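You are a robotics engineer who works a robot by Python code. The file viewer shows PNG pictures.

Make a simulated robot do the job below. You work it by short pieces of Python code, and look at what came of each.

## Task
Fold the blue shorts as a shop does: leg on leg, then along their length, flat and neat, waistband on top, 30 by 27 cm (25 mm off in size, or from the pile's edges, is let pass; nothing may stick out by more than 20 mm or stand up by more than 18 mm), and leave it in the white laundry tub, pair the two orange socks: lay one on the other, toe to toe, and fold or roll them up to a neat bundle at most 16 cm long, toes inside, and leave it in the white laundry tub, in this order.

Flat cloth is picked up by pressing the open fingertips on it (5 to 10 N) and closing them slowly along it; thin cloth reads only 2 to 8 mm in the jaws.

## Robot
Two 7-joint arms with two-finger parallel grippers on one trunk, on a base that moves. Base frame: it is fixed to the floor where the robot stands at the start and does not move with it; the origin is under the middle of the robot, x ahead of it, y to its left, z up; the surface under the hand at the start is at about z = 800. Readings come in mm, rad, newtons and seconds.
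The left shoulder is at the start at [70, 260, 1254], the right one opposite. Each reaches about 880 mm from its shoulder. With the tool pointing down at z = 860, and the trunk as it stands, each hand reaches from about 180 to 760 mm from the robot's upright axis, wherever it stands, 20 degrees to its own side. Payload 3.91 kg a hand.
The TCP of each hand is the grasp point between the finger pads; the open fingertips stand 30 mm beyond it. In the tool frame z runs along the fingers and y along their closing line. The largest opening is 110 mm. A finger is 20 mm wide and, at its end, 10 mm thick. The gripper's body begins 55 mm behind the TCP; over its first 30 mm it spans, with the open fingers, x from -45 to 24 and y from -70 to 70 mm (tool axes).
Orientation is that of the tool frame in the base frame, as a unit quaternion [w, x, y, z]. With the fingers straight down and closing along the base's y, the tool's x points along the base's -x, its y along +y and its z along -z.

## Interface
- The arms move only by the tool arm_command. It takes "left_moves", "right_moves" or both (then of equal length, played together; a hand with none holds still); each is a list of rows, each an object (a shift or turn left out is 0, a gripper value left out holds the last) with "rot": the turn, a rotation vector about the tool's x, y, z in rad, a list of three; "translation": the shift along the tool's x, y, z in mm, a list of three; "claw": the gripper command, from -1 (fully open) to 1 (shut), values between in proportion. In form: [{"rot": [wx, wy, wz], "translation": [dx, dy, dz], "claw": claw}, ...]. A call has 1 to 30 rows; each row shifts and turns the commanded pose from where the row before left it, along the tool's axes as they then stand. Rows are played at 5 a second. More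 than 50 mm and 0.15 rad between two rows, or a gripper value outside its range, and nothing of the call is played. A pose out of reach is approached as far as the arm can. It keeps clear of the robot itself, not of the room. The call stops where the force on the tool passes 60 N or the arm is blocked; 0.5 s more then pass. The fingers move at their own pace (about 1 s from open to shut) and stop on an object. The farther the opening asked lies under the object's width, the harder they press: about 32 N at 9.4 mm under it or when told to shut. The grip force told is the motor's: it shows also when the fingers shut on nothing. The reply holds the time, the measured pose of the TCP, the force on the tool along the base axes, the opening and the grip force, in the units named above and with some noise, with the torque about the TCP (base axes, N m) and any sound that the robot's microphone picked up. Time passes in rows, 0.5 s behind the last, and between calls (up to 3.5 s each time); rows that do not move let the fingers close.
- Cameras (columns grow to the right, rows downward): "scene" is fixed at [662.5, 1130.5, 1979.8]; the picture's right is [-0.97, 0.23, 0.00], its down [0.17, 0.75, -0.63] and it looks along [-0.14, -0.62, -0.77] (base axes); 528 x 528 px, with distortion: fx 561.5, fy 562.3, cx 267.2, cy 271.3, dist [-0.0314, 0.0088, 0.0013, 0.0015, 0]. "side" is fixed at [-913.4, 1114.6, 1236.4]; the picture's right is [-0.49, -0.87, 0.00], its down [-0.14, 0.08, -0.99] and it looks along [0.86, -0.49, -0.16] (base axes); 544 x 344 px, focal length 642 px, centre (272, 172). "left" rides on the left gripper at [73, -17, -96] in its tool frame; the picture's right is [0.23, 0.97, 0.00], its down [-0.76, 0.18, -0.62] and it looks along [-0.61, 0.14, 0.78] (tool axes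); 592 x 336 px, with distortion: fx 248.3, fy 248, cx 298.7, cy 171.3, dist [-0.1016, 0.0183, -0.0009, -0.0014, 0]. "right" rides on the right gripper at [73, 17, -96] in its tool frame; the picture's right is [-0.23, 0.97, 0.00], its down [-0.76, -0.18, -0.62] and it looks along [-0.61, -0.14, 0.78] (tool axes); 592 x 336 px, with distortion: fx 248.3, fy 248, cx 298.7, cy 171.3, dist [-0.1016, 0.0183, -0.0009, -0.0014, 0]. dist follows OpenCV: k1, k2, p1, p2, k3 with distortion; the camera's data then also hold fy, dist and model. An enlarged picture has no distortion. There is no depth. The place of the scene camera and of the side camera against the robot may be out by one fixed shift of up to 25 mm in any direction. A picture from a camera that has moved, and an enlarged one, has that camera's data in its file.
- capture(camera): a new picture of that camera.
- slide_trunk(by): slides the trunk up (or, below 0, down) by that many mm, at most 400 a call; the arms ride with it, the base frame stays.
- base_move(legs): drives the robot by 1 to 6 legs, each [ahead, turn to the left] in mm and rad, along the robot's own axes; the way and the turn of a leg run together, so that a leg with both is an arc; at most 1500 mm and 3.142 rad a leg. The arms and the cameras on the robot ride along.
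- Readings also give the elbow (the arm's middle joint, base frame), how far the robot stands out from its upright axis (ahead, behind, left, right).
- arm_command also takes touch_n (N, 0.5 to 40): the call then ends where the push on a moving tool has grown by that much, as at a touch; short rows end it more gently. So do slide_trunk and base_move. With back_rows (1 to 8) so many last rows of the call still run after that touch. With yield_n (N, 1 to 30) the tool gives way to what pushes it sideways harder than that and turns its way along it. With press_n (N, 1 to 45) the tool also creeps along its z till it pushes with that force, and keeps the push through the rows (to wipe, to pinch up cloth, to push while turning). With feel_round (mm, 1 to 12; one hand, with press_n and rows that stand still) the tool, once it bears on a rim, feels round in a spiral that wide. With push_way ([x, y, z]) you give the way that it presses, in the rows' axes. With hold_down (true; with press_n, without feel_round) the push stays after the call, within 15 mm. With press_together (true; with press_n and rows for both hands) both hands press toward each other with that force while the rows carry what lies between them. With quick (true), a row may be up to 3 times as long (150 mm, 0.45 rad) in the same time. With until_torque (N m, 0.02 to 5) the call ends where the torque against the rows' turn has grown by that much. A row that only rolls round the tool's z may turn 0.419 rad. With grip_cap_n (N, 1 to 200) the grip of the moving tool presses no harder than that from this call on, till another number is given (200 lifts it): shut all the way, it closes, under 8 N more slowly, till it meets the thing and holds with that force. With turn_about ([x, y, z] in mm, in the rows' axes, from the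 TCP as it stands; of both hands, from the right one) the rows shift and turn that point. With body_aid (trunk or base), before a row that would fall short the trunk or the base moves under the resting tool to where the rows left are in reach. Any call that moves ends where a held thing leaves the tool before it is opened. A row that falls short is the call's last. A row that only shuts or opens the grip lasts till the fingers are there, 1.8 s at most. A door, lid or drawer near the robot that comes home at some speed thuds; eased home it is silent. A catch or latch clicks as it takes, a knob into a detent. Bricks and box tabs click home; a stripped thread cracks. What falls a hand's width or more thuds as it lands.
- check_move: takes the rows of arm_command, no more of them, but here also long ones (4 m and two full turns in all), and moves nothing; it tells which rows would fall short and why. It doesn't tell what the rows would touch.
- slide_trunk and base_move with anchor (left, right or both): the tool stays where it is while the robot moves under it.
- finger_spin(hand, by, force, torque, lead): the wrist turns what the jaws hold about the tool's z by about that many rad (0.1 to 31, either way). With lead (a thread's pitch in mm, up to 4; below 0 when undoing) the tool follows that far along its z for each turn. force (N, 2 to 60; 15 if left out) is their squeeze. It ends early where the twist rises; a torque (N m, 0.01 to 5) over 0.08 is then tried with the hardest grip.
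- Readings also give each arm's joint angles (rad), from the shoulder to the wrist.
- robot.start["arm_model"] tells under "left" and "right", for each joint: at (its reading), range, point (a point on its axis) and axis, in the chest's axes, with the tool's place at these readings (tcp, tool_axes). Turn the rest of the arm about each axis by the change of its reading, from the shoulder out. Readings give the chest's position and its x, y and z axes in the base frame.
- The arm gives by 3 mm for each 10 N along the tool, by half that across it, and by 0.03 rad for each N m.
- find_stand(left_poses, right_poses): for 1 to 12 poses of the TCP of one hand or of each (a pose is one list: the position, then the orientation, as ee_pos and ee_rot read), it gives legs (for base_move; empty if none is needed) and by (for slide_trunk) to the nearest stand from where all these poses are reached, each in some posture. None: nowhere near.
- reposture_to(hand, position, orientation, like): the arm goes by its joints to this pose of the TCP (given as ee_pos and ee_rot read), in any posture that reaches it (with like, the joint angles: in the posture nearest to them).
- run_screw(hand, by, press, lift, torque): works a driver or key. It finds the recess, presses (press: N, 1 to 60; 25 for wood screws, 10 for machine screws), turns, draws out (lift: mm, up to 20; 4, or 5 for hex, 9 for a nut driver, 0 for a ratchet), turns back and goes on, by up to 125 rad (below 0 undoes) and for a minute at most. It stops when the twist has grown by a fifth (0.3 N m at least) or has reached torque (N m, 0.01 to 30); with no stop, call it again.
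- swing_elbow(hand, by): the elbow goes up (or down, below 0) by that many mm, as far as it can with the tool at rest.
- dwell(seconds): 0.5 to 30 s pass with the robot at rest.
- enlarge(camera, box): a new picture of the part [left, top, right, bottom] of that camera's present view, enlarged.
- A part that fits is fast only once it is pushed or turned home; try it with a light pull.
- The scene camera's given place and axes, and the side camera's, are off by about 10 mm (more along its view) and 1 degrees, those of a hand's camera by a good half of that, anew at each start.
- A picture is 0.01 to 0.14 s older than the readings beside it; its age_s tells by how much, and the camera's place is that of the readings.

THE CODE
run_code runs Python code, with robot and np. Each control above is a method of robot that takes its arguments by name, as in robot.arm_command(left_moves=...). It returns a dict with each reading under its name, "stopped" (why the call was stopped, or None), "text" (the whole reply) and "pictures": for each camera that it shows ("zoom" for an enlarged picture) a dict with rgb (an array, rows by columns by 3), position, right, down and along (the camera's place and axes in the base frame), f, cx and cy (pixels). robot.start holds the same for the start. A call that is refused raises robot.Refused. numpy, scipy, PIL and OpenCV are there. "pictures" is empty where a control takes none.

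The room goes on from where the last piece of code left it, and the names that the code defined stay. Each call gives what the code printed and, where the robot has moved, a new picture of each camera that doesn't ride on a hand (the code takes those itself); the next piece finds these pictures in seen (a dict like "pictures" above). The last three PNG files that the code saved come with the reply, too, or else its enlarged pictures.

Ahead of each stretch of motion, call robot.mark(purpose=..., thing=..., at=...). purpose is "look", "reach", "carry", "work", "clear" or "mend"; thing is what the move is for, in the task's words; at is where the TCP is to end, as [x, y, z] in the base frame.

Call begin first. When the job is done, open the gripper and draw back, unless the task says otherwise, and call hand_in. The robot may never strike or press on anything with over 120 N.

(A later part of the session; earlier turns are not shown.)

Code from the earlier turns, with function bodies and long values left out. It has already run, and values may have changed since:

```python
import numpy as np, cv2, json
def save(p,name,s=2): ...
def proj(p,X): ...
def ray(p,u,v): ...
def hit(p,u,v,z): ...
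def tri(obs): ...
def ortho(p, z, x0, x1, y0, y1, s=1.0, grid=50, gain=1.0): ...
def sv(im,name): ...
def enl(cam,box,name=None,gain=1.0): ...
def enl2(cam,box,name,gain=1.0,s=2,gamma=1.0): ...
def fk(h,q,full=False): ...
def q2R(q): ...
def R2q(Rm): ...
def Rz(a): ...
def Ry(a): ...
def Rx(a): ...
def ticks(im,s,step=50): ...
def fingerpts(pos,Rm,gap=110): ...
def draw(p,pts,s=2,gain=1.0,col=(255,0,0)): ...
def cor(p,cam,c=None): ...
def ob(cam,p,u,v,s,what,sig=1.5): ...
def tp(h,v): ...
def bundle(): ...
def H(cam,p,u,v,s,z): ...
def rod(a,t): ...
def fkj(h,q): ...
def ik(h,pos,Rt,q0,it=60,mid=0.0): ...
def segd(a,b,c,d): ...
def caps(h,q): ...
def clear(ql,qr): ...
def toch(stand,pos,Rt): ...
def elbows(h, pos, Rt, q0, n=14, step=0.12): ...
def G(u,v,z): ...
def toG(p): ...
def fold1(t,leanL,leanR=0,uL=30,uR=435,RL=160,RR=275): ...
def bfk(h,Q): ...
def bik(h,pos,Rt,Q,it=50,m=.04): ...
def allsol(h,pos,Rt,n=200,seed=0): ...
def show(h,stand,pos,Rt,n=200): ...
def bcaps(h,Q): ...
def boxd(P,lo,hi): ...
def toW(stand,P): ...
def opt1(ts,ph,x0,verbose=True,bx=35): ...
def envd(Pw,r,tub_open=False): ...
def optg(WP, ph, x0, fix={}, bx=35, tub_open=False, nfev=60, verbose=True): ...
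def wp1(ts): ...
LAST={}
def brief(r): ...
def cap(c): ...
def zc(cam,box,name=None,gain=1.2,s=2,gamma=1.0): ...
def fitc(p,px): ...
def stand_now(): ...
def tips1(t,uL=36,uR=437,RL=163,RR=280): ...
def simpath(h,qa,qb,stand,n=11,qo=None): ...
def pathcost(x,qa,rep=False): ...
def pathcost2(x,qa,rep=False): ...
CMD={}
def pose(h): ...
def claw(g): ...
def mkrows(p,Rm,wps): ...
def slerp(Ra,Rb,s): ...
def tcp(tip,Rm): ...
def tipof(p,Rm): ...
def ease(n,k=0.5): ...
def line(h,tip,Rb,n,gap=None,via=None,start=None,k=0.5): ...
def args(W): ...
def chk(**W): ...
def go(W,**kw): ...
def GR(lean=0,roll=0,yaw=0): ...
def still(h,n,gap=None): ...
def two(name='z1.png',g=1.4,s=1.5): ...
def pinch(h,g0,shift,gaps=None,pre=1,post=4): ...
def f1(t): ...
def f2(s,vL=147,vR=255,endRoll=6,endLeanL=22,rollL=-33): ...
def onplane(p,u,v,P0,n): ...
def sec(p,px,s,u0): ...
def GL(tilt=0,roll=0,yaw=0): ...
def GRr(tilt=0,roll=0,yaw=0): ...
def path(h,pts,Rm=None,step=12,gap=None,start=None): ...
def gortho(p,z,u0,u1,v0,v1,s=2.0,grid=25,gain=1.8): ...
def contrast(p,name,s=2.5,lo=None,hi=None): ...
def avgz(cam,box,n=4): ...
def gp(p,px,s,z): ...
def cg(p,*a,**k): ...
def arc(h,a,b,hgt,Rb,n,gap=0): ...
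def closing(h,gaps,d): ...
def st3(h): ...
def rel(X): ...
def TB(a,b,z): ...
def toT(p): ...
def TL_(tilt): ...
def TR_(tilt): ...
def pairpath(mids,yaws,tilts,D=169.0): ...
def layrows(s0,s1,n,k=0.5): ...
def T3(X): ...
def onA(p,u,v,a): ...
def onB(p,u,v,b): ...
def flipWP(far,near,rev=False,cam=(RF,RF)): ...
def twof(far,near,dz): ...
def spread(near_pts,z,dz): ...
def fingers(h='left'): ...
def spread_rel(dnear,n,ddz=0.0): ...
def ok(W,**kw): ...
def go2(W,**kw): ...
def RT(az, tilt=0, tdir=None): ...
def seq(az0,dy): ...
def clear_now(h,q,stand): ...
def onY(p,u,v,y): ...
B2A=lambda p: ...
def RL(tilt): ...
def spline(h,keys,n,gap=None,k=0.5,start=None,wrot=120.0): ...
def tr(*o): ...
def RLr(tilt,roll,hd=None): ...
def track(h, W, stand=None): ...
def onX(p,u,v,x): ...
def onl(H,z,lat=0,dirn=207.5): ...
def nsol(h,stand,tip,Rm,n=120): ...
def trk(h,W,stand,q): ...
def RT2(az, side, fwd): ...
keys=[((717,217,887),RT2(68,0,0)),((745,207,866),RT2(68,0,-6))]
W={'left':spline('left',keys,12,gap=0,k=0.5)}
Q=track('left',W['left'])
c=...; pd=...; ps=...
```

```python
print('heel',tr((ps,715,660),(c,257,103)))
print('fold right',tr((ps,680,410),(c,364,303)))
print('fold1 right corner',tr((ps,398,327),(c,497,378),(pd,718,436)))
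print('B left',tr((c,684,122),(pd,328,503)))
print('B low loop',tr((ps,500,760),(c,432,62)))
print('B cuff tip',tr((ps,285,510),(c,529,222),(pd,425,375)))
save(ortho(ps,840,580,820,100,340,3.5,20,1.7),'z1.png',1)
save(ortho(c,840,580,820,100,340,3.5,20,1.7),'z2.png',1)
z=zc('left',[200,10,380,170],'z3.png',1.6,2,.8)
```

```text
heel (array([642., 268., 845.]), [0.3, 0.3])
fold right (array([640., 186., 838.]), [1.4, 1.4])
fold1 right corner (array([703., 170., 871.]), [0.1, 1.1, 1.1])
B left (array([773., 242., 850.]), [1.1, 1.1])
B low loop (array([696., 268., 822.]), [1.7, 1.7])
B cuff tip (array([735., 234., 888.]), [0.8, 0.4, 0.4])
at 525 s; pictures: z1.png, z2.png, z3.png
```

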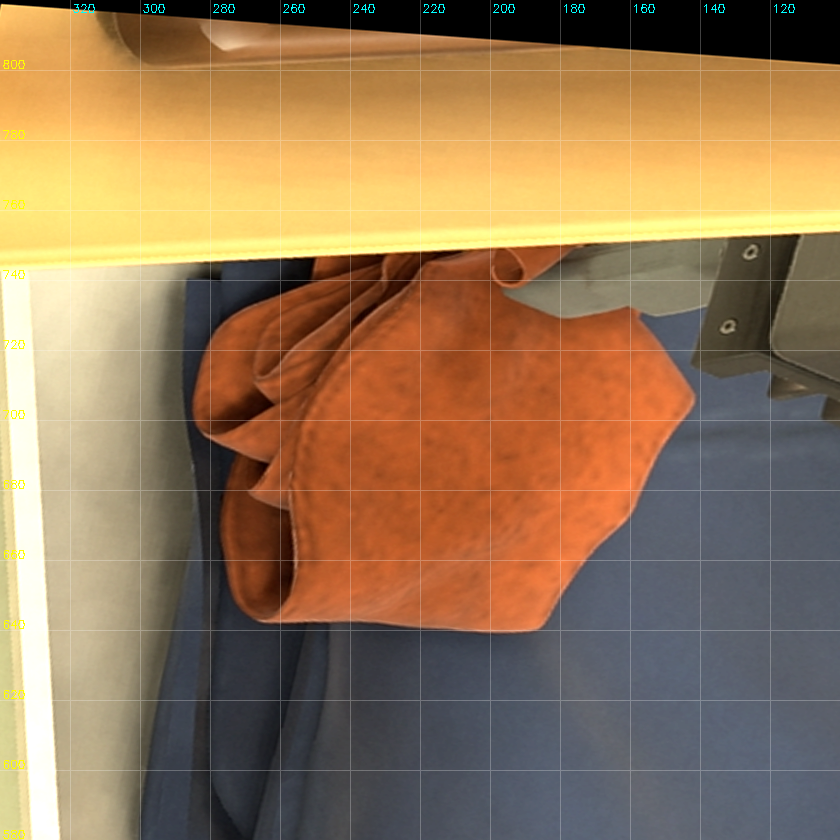

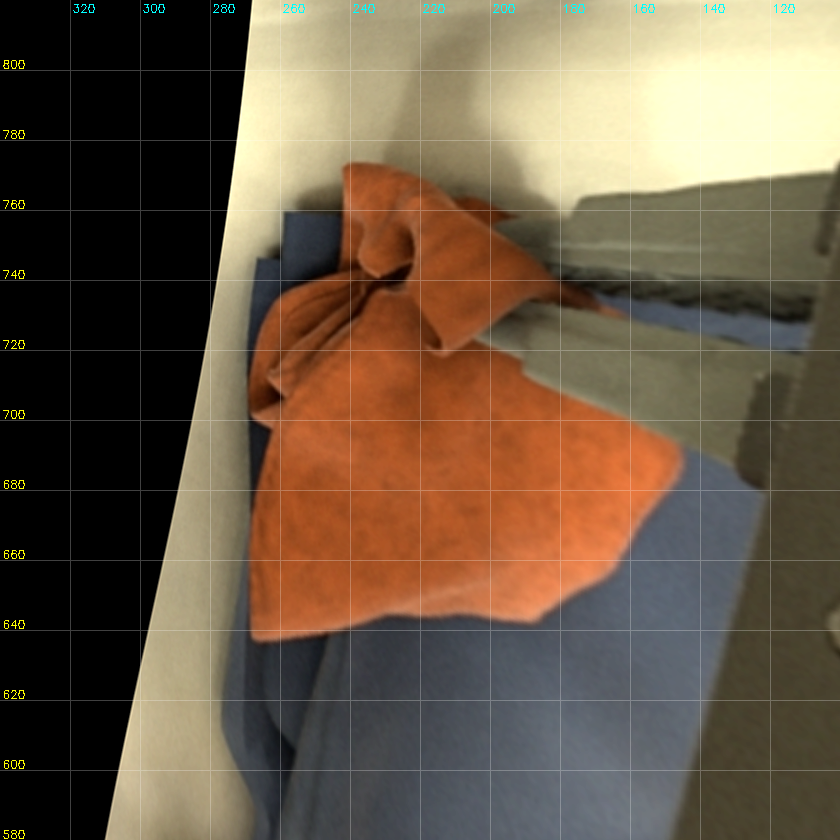

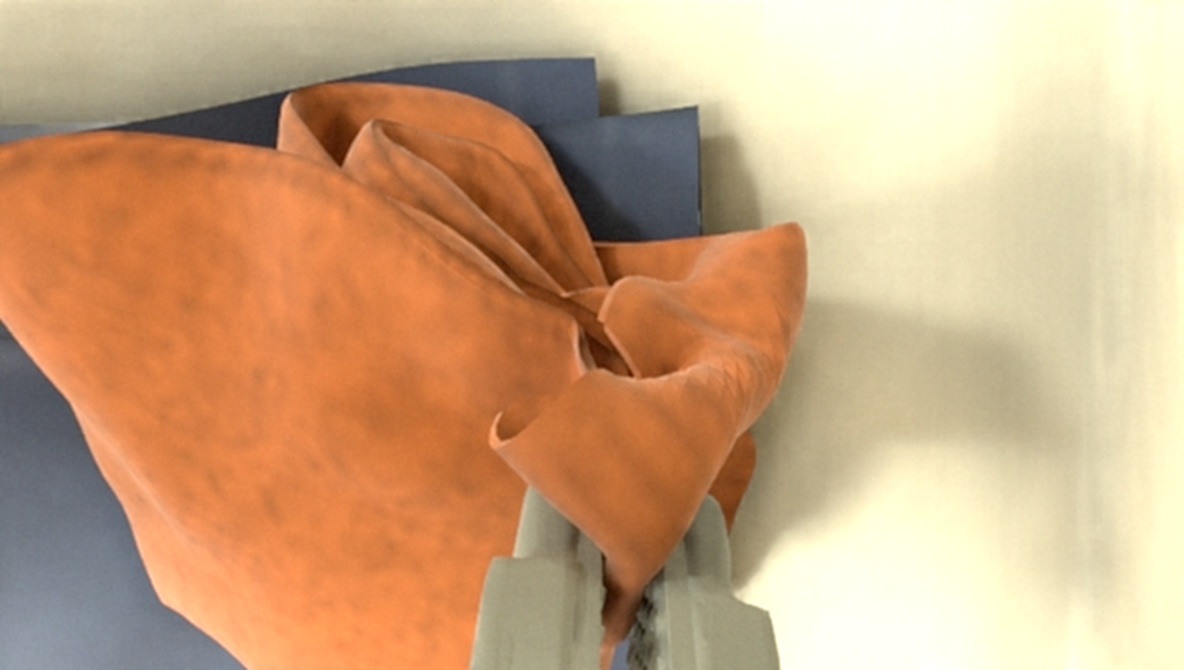

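```python
R1=RT2(68,0,-4)
W1=line('left',(737,209,854),R1,6,gap=0,k=0.6)
Pf=np.array([737,209,854.])+R1[:,1]*3.5
W2=[(tcp(Pf-R1[:,1]*g/2*f,R1),R1,g) for g,f in ((14,0.6),(14,0.9),(18,0.9),(22,0.9),(22,0.9))]
robot.mark(purpose='clear',thing='orange socks',at=[float(x) for x in tcp((728,212,915),RT2(68,0,6))])
W3=line('left',(728,212,915),RT2(68,0,6),14,gap=22,via=(730,212,880),start=(W2[-1][0],W2[-1][1]),k=0.5)
W={'left':W1+W2+W3}
print(ok(W))
r=go2(W)
ps=zc('scene',[135,230,235,330],'z1.png',1.6,2,.85)
pd=zc('side',[215,150,305,207],'z2.png',1.3,2,.9)
c=cap('left'); save(np.clip(255*(c['rgb']/255.)**0.8*1.5,0,255).astype(np.uint8),'z3.png',2)
```

```text
True
t 531.8 stopped: None
left tip [728.1 212.9 914.3] z [ 0.1  -0.04 -0.99] y [ 0.92 -0.37  0.11] F [-0.1, 0.2, 0.2] gap 21.4 0.1 q [ 0.63  0.1   0.35  1.32 -0.34 -1.86 -1.54] elb [414.0, 267.0, 1048.0]
right tip [ 261.5 -324.9 1120.3] z [ 0. -0. -1.] y [-0.79  0.62 -0.  ] F [-0.2, -0.2, 0.2] gap 48.4 0.1 q [ 2.11  0.75 -2.04  2.22 -1.27  0.26  1.63] elb [80.0, -469.0, 1473.0]
base [-3.1, 126.3, -0.451] chest [-3.6, 122.9, 1333.1]
["left joints allow a turn about the tool's z of: [2.269, -1.047]", 'stops so far: 3']
at 532 s; pictures: scene, side, z1.png, z2.png, z3.png
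```

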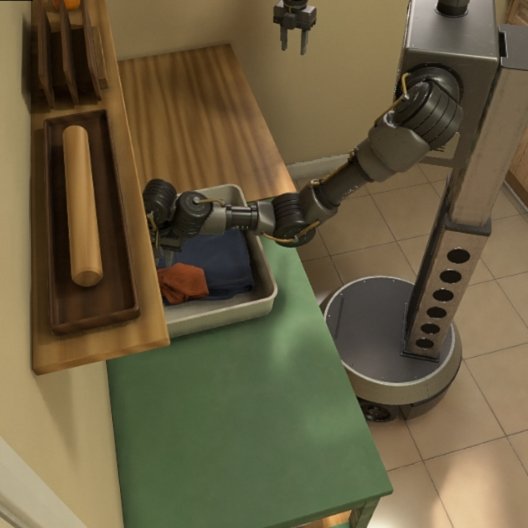

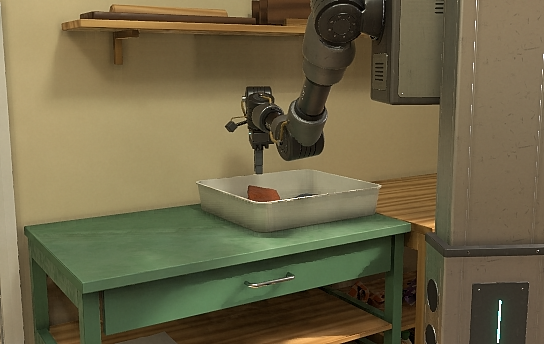

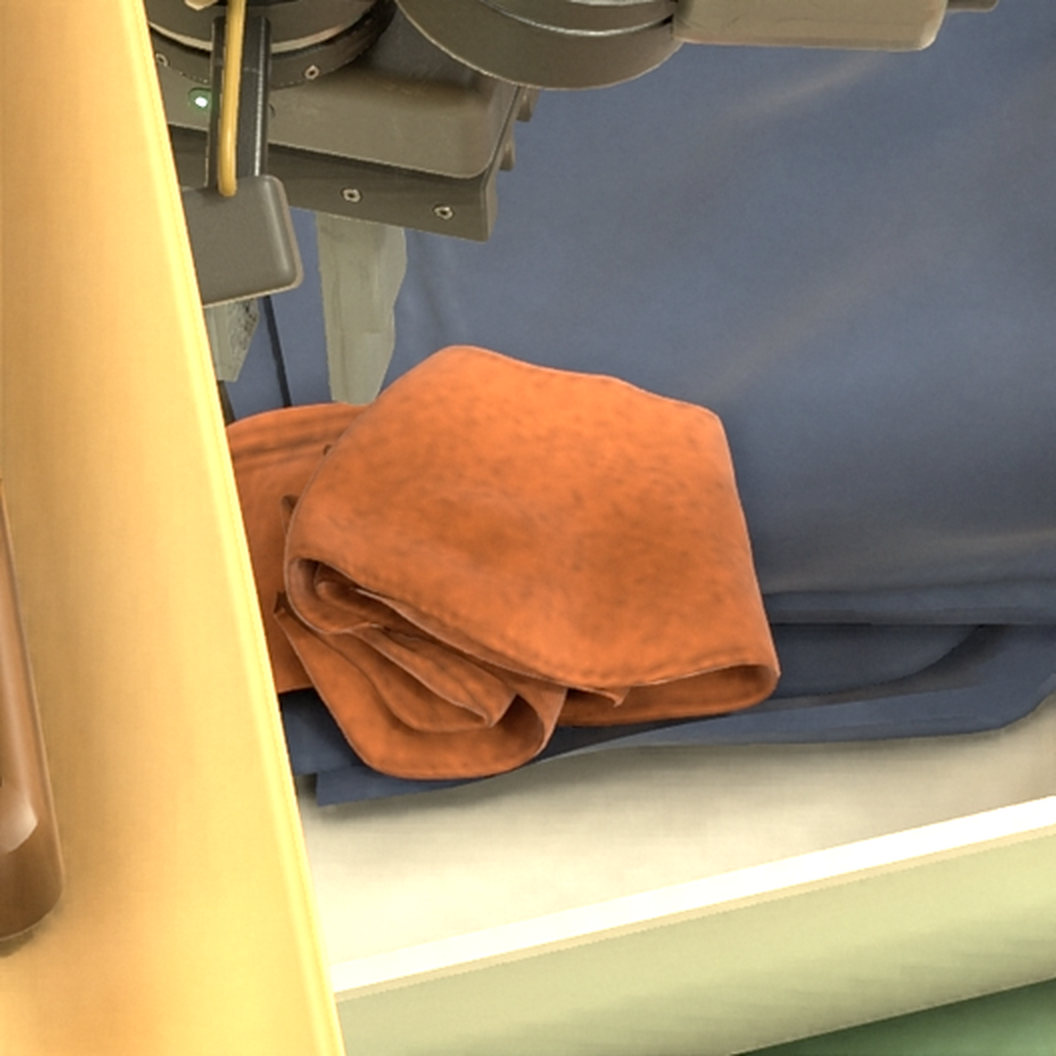

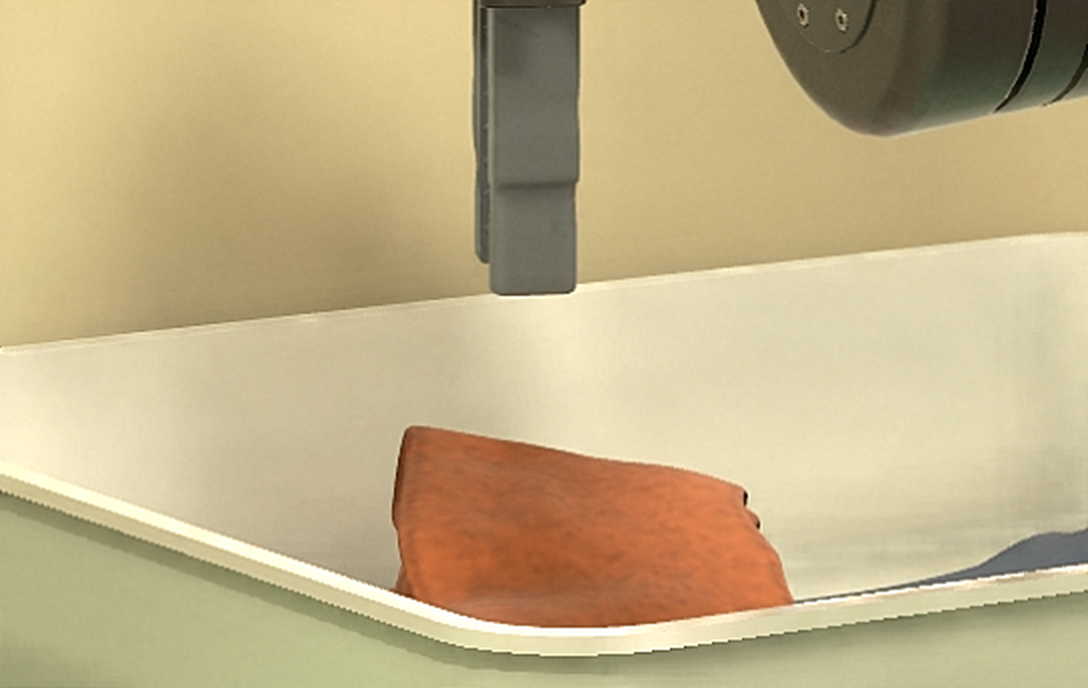

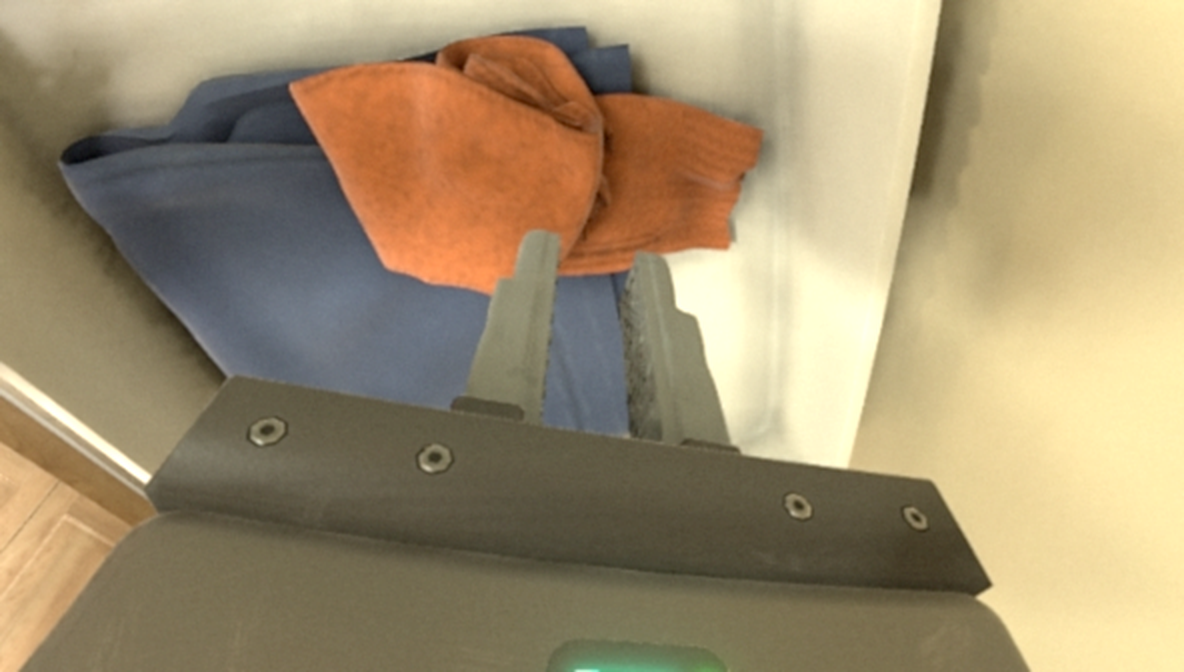

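```python
pz=zc('scene',[150,255,200,305],'z1.png',1.7,2,.85)
z=zc('left',[220,10,390,150],'z3.png',1.6,2,.8)
print('heel',tr((ps,779,672),(c,290,86)))
print('fold right',tr((ps,718,415),(c,385,267)))
print('fold1 left top',tr((ps,298,556),(pd,412,426)))
print('fold1 right',tr((ps,462,346),(pd,742,490)))
for u,v in [(762,130),(730,248),(640,95),(600,93),(570,275),(630,270)]:
    print((u,v),[np.round(hit(c,u/2,v/2,zz)[:2]) for zz in (806,818,830)])
save(ortho(ps,850,600,840,100,340,3.5,20,1.7),'z2.png',1)
```

```text
heel (array([628., 269., 835.]), [0.3, 0.3])
fold right (array([631., 185., 834.]), [0.5, 0.5])
fold1 left top (array([734., 238., 875.]), [0.8, 0.8])
fold1 right (array([689., 171., 861.]), [0.1, 0.1])
(762, 130) [array([821., 206.]), array([816., 210.]), array([811., 215.])]
(730, 248) [array([806., 142.]), array([802., 149.]), array([798., 157.])]
(640, 95) [array([763., 231.]), array([761., 235.]), array([759., 238.])]
(600, 93) [array([745., 235.]), array([744., 238.]), array([743., 241.])]
(570, 275) [array([714., 144.]), array([715., 151.]), array([715., 159.])]
(630, 270) [array([748., 139.]), array([747., 147.]), array([746., 155.])]
at 532 s; pictures: z1.png, z3.png, z2.png
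```

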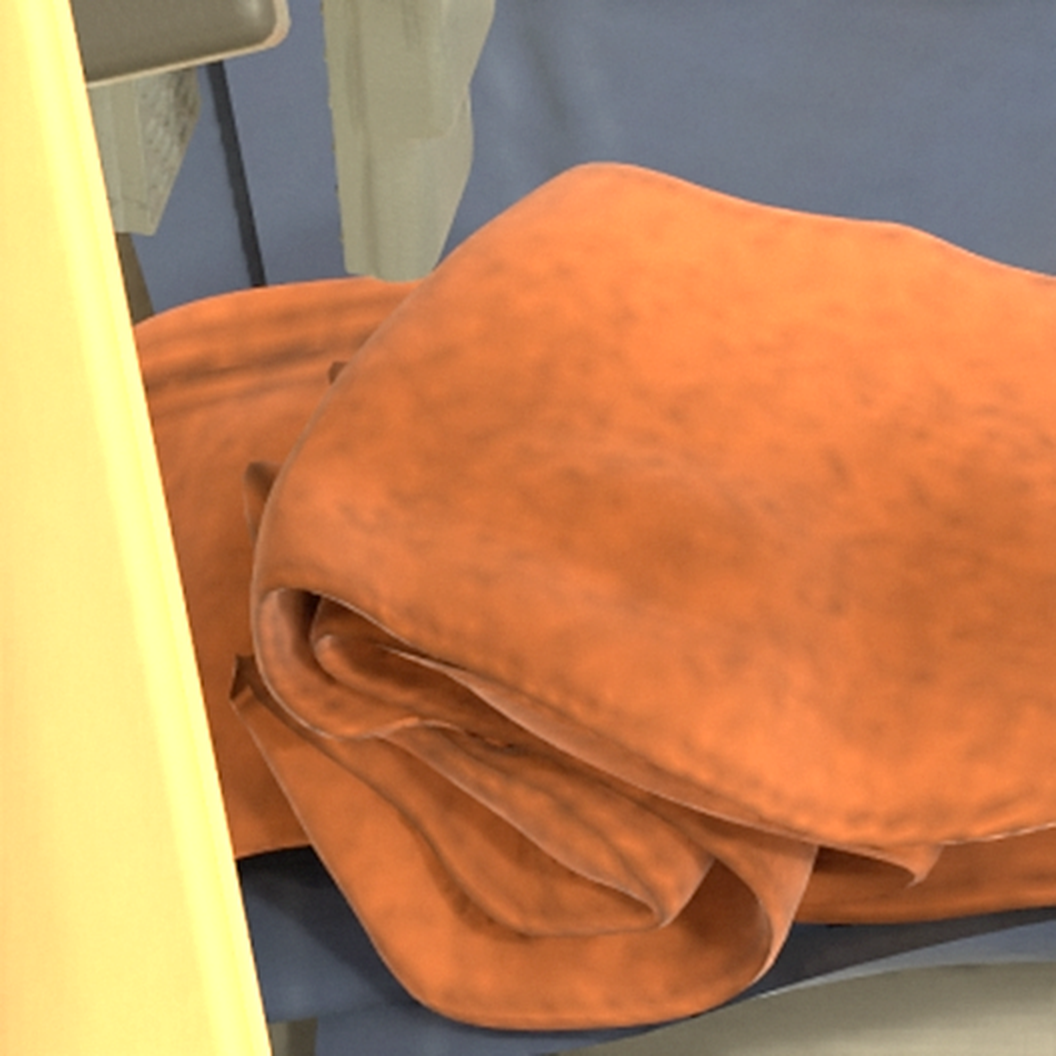

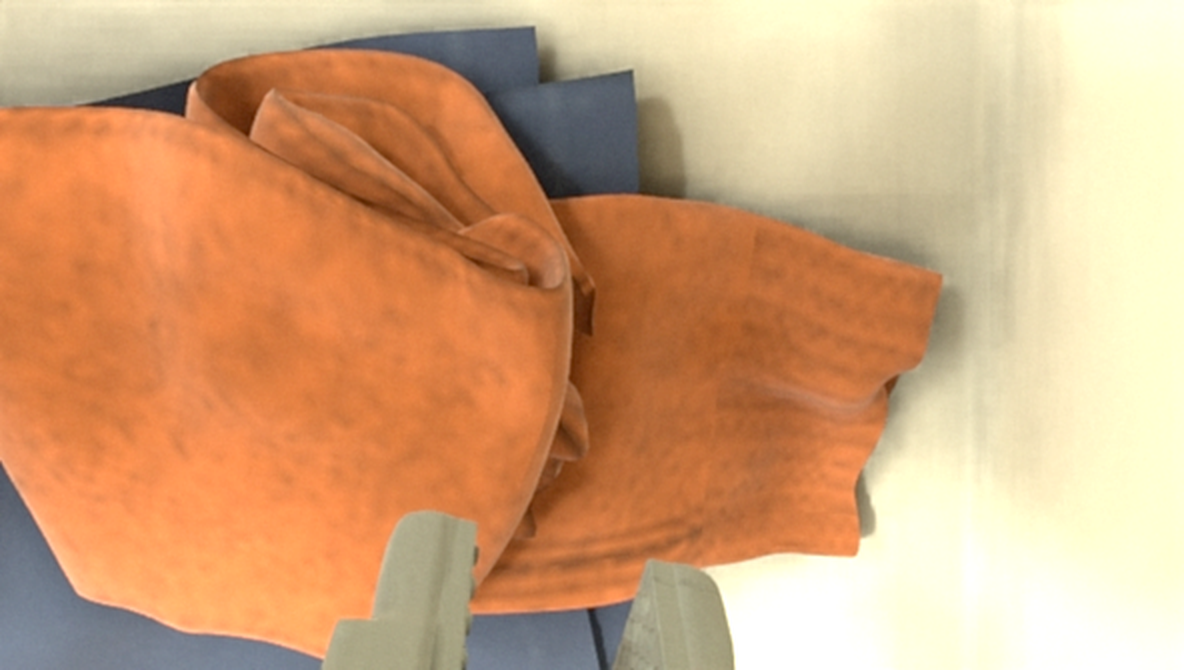

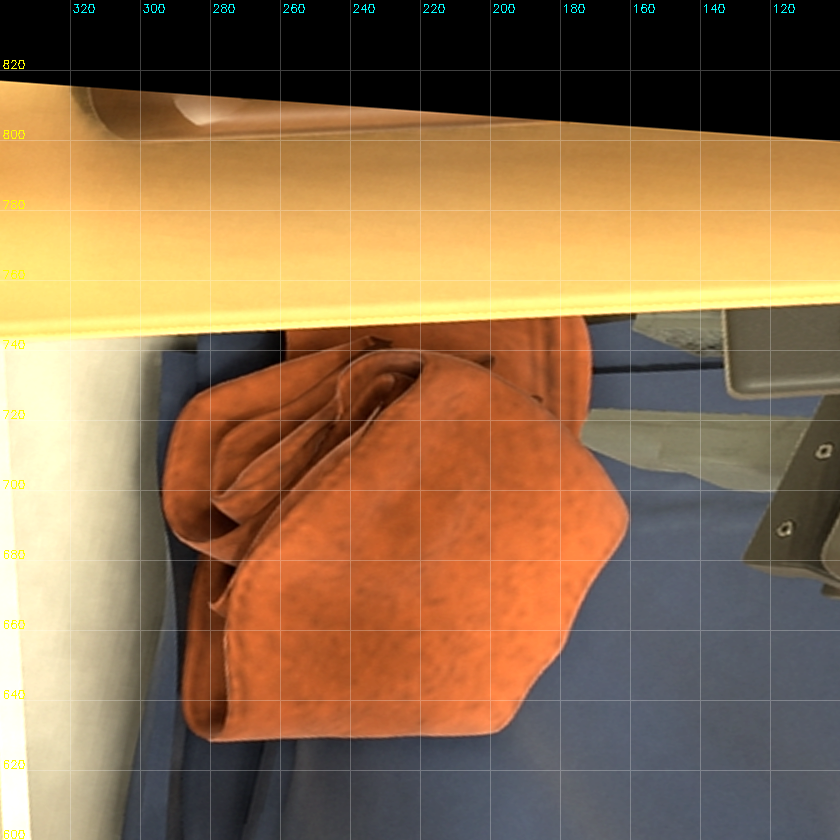

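```python
print('toe L',tr((pz,232,697),(z,594,290)))
print('toe L2',tr((pz,236,657),(z,592,335)))
print('toe M',tr((pz,248,465),(z,582,458)))
print('toe R',tr((pz,332,366),(z,534,536)))
print('fold1 left top',tr((pz,290,590),(z,545,290)))
print('fold1 left bottom',tr((pz,330,735),(z,510,214)))
print('inner fold',tr((pz,322,598),(z,528,283)))
print('toe fold',tr((pz,668,925),(z,275,90)))
print('B fold',tr((pz,915,886),(z,150,112)))
def contour_match(pa,ptsa,pb,ptsb):
    # for each point on a contour in a, the closest ray on the polyline in b
    B=np.array(ptsb,float); s=np.linspace(0,len(B)-1,200); Bi=np.c_[np.interp(s,range(len(B)),B[:,0]),np.interp(s,range(len(B)),B[:,1])]
    for u,v in ptsa:
        best=min((tri([(pa,u/2,v/2),(pb,b[0]/2,b[1]/2)]) for b in Bi),key=lambda o:max(o[1]))
        print((u,v),np.round(best[0]),np.round(max(best[1]),1))
print('B right edge'); contour_match(pz,[(135,322),(200,297),(300,283),(400,280)],z,[(470,612),(540,612),(600,606),(640,598),(705,568),(780,553)])
print('B left edge'); contour_match(pz,[(240,858),(290,848)],z,[(540,201),(600,195),(660,197),(720,205)])
```

```text
toe L (array([745., 228., 842.]), [0.2, 0.2])
toe L2 (array([744., 219., 838.]), [0.1, 0.1])
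toe M (array([738., 204., 855.]), [0.1, 0.1])
toe R (array([726., 189., 854.]), [0.0, 0.0])
fold1 left top (array([734., 240., 875.]), [0.6, 0.6])
fold1 left bottom (array([732., 246., 853.]), [0.2, 0.2])
inner fold (array([731., 241., 873.]), [1.2, 1.2])
toe fold (array([698., 264., 829.]), [0.4, 0.4])
B fold (array([672., 262., 822.]), [4.4, 4.4])
B right edge
(135, 322) [751. 157. 831.] 0.1
(200, 297) [742. 160. 836.] 0.0
(300, 283) [730. 161. 838.] 0.1
(400, 280) [717. 163. 837.] 0.0
B left edge
(240, 858) [747. 238. 824.] 0.0
(290, 848) [741. 239. 825.] 0.0
at 532 s; pictures: none, as the robot has not moved
```

```python
Rq=RT2(58,0,6); Pn=np.array([696,224,834.]); g=58
T=Pn+Rq[:,1]*(g+1.4)/2
print(Rq[:,1],T)
robot.mark(purpose='mend',thing='orange socks',at=[float(x) for x in tcp(T,Rq)])
W1=line('left',T+[0,0,50],Rq,6,gap=g,k=0.6)
W2=line('left',T,Rq,10,gap=g,k=0.3,start=W1[-1][:2])
W={'left':W1+W2}
r=go2(W,touch_n=2.5)
ps=zc('scene',[135,230,235,330],'z1.png',1.6,2,.85)
pd=zc('side',[215,150,305,207],'z2.png',1.3,2,.9)
c=cap('left'); save(np.clip(255*(c['rgb']/255.)**0.8*1.5,0,255).astype(np.uint8),'z3.png',2)
print(fingers())
```

```text
[ 0.8434024  -0.52701631  0.10452846] [721.04905128 208.34761556 837.10449536]
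t 535.6 stopped: None
left tip [721.  208.9 837.4] z [ 0.09 -0.06 -0.99] y [ 0.84 -0.53  0.1 ] F [0.4, 0.3, 2.7] gap 57.3 0.1 q [ 0.57  0.13  0.33  1.15 -0.4  -1.65 -1.63] elb [402.0, 281.0, 1035.0]
right tip [ 261.3 -324.8 1120.3] z [ 0. -0. -1.] y [-0.79  0.62 -0.  ] F [-0.2, -0.2, -0.1] gap 48.4 0.1 q [ 2.11  0.75 -2.04  2.22 -1.27  0.26  1.63] elb [80.0, -469.0, 1473.0]
base [-3.1, 126.3, -0.449] chest [-3.8, 123.0, 1333.2]
["left joints allow a turn about the tool's z of: [3.665, -6.283]", 'stops so far: 3']
(array([749.35903206, 191.20602691, 840.78533283]), array([692.57401285, 226.67032291, 833.92710398]))
at 537 s; pictures: scene, side, z1.png, z2.png, z3.png
```

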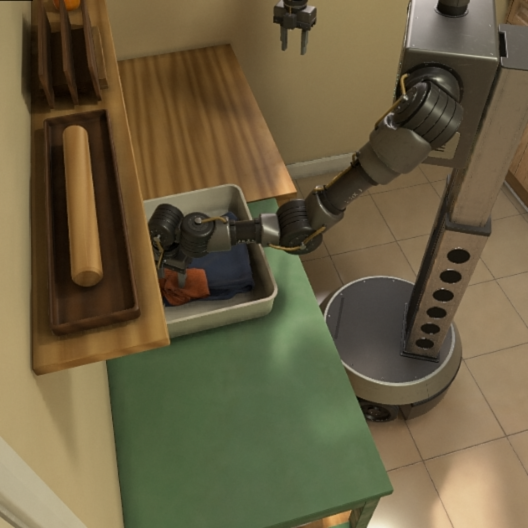

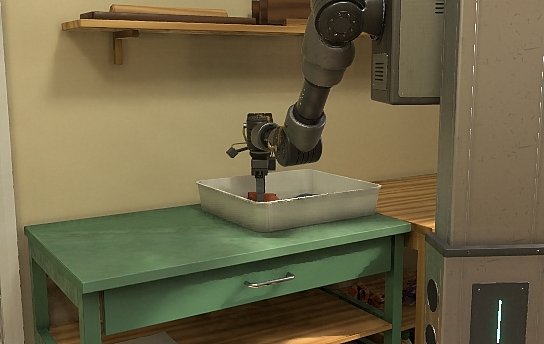

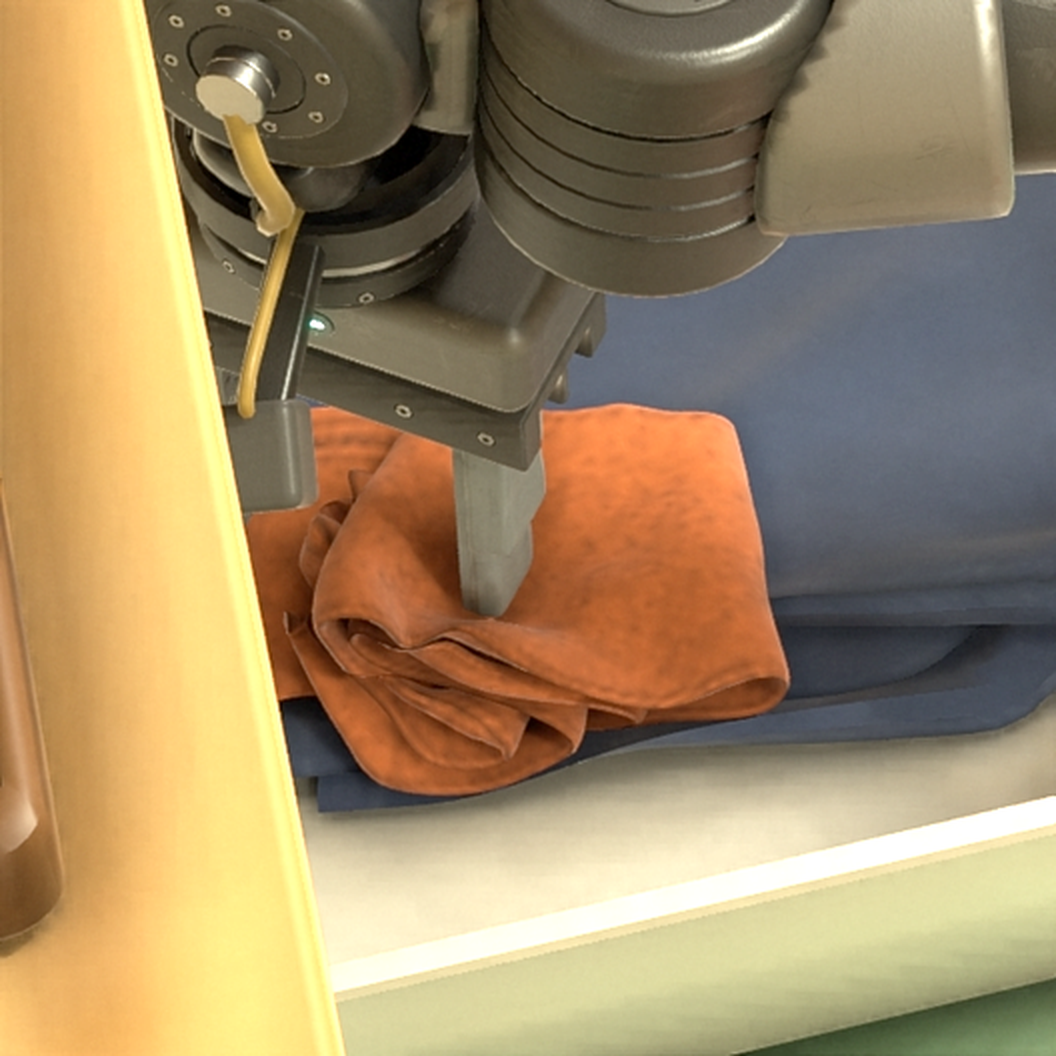

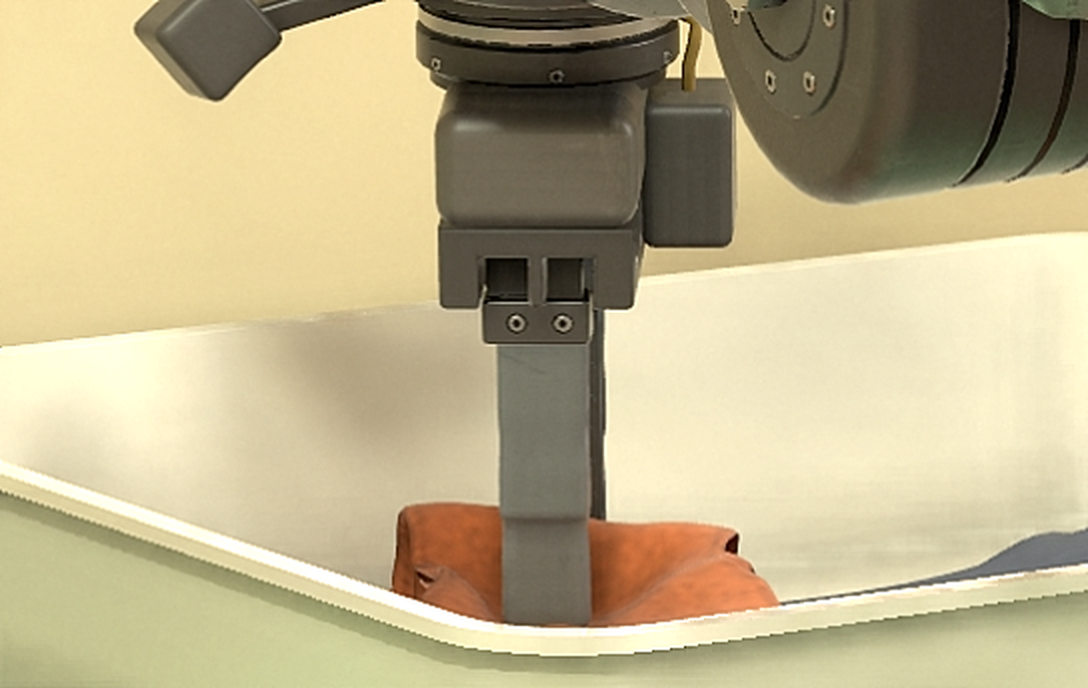

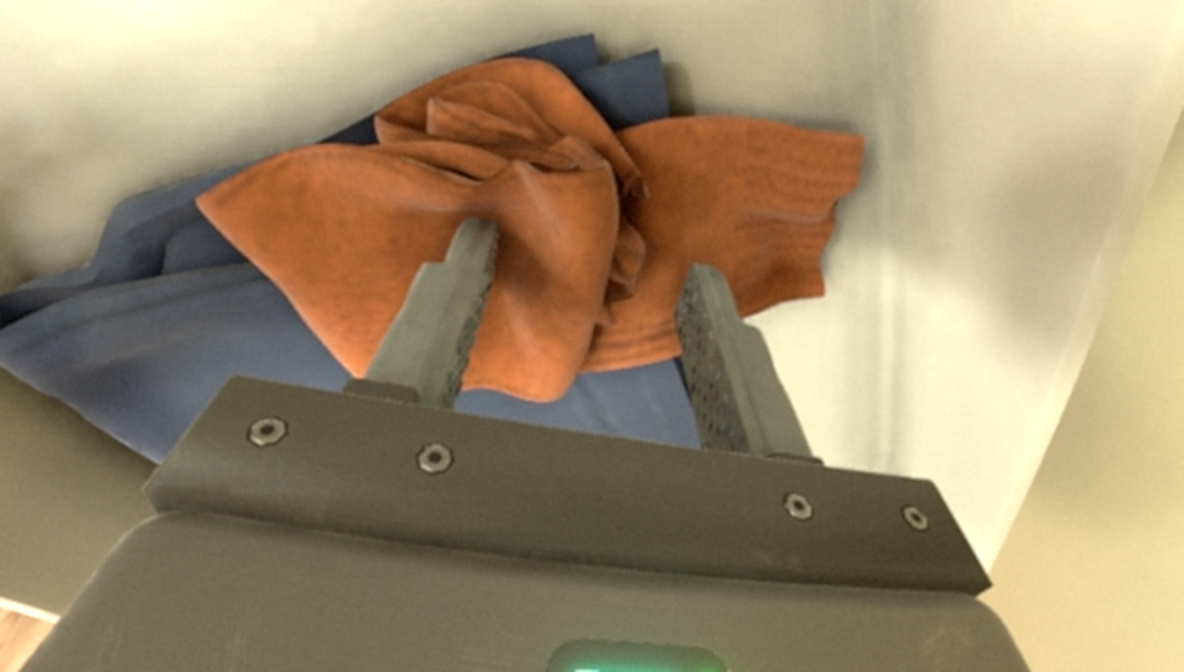

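```python
pz=zc('scene',[150,255,200,305],'z1.png',1.7,2,.85)
z=zc('left',[240,50,390,190],'z3.png',1.6,2,.8)
print('toe L',tr((ps,286,630),(c,647,190)))
print('toe R',tr((ps,350,472),(c,609,323)))
print('toe M',tr((ps,325,505),(c,634,292)))
print('B right edge'); contour_match(ps,[(315,408),(350,407)],c,[(580,372),(630,367),(680,355)])
```

```text
toe L (array([743., 223., 829.]), [0.4, 0.4])
toe R (array([721., 206., 862.]), [0.7, 0.7])
toe M (array([729., 203., 848.]), [0.7, 0.7])
B right edge
(315, 408) [729. 145. 818.] 0.0
(350, 407) [720. 153. 824.] 0.0
at 537 s; pictures: z1.png, z3.png
```

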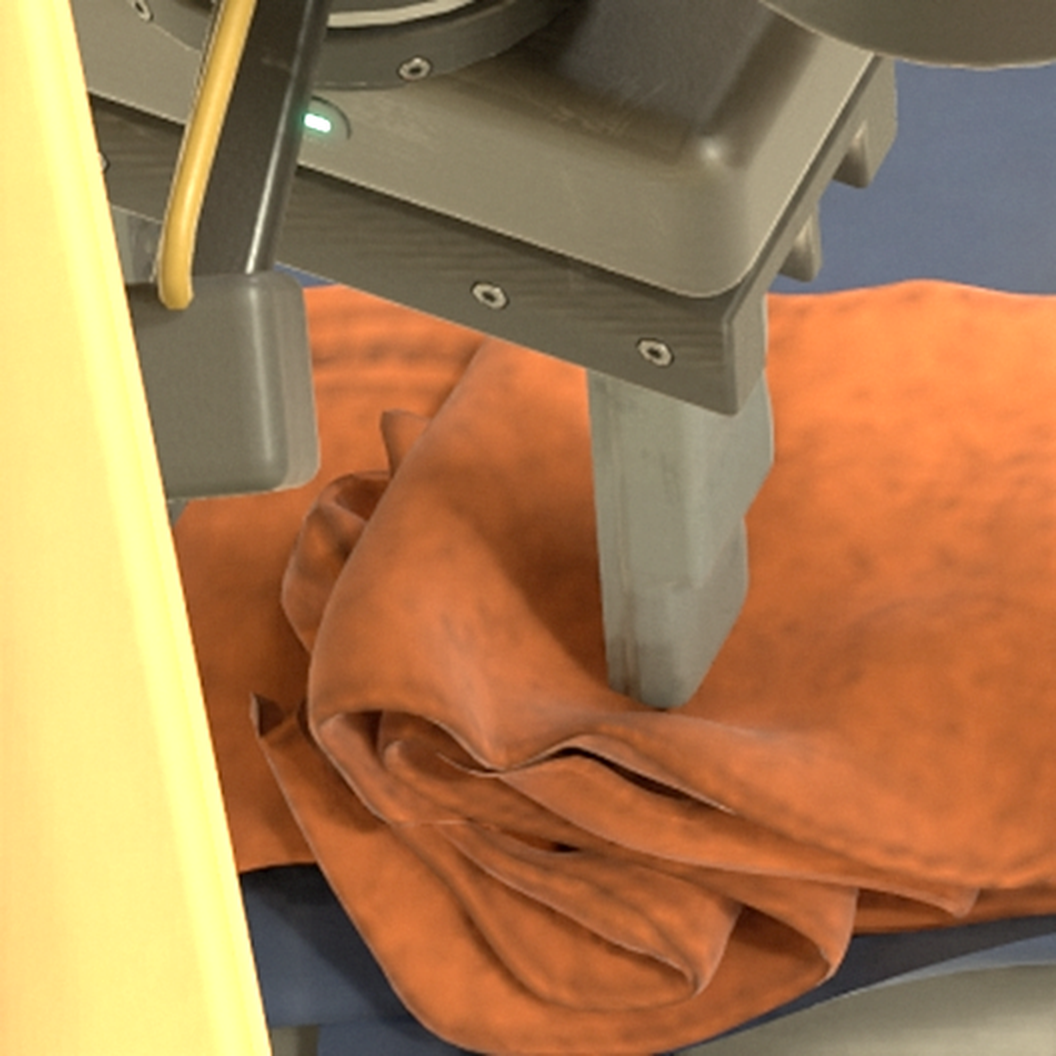

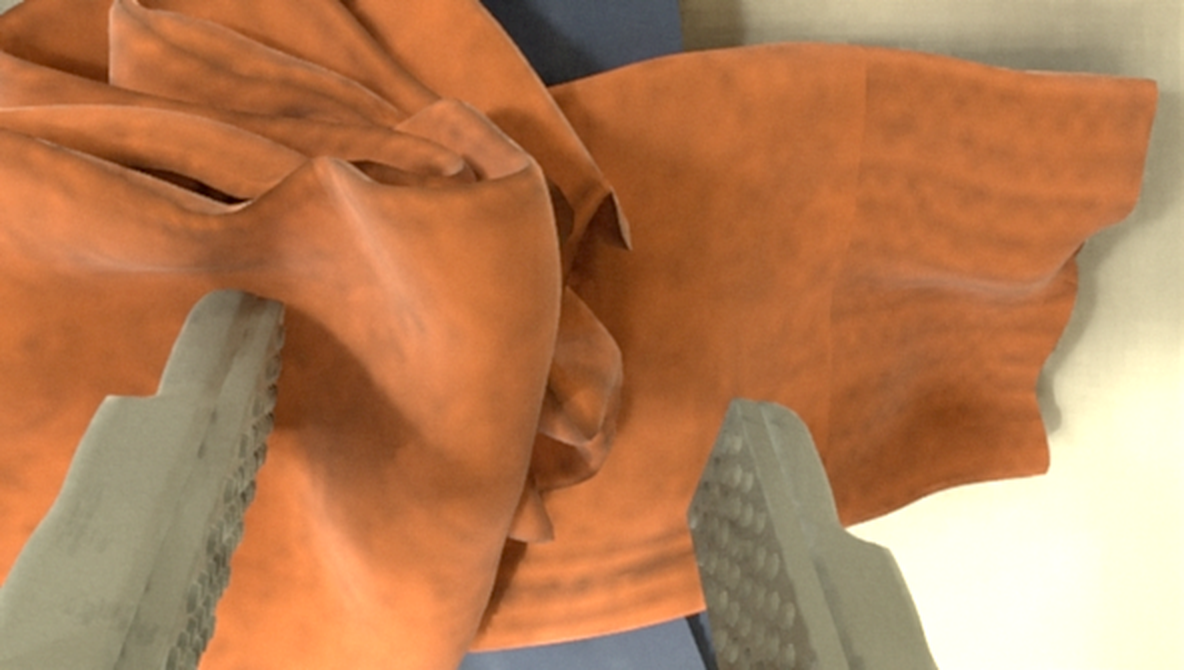

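```python
p_,R_=pose('left'); Pn=tipof(p_,R_)-R_[:,1]*LAST['left_finger_gap']/2
print(Pn)
W=[]
for g in np.linspace(54,15,10):
    th=np.interp(g,[15,42,58],[2,2,6])
    Rm=RT2(58,0,th); W.append((tcp(Pn+Rm[:,1]*(g-0.7)/2,Rm),Rm,g))
Rm=RT2(58,0,2)
W+= [(tcp(Pn+Rm[:,1]*4.5+[0,0,0.5],Rm),Rm,0)]*6
W+=line('left',(694,226,885),RT2(60,0,10),10,gap=0,k=0.5,start=W[-1][:2])
CMD.clear()
r=go2({'left':W})
ps=zc('scene',[135,230,235,330],'z1.png',1.6,2,.85)
pd=zc('side',[215,150,305,207],'z2.png',1.3,2,.9)
c=cap('left'); save(np.clip(255*(c['rgb']/255.)**0.8*1.5,0,255).astype(np.uint8),'z3.png',2)
```

```text
[696.79281071 224.03553123 834.43663064]
t 542.6 stopped: None
left tip [693.2 225.6 883.7] z [ 0.15 -0.09 -0.98] y [ 0.85 -0.5   0.18] F [-0.2, 0.1, -0.1] gap 8.2 29.0 q [ 0.5   0.03  0.48  1.48 -0.45 -1.81 -1.69] elb [367.0, 263.0, 1014.0]
right tip [ 261.5 -324.9 1120.3] z [ 0. -0. -1.] y [-0.79  0.62 -0.  ] F [0.0, -0.1, -0.1] gap 48.4 0.1 q [ 2.11  0.75 -2.04  2.22 -1.27  0.26  1.63] elb [80.0, -469.0, 1473.0]
base [-3.1, 126.3, -0.451] chest [-3.6, 122.9, 1333.1]
["left joints allow a turn about the tool's z of: [1.92, -1.396]", 'stops so far: 3']
at 543 s; pictures: scene, side, z1.png, z2.png, z3.png
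```

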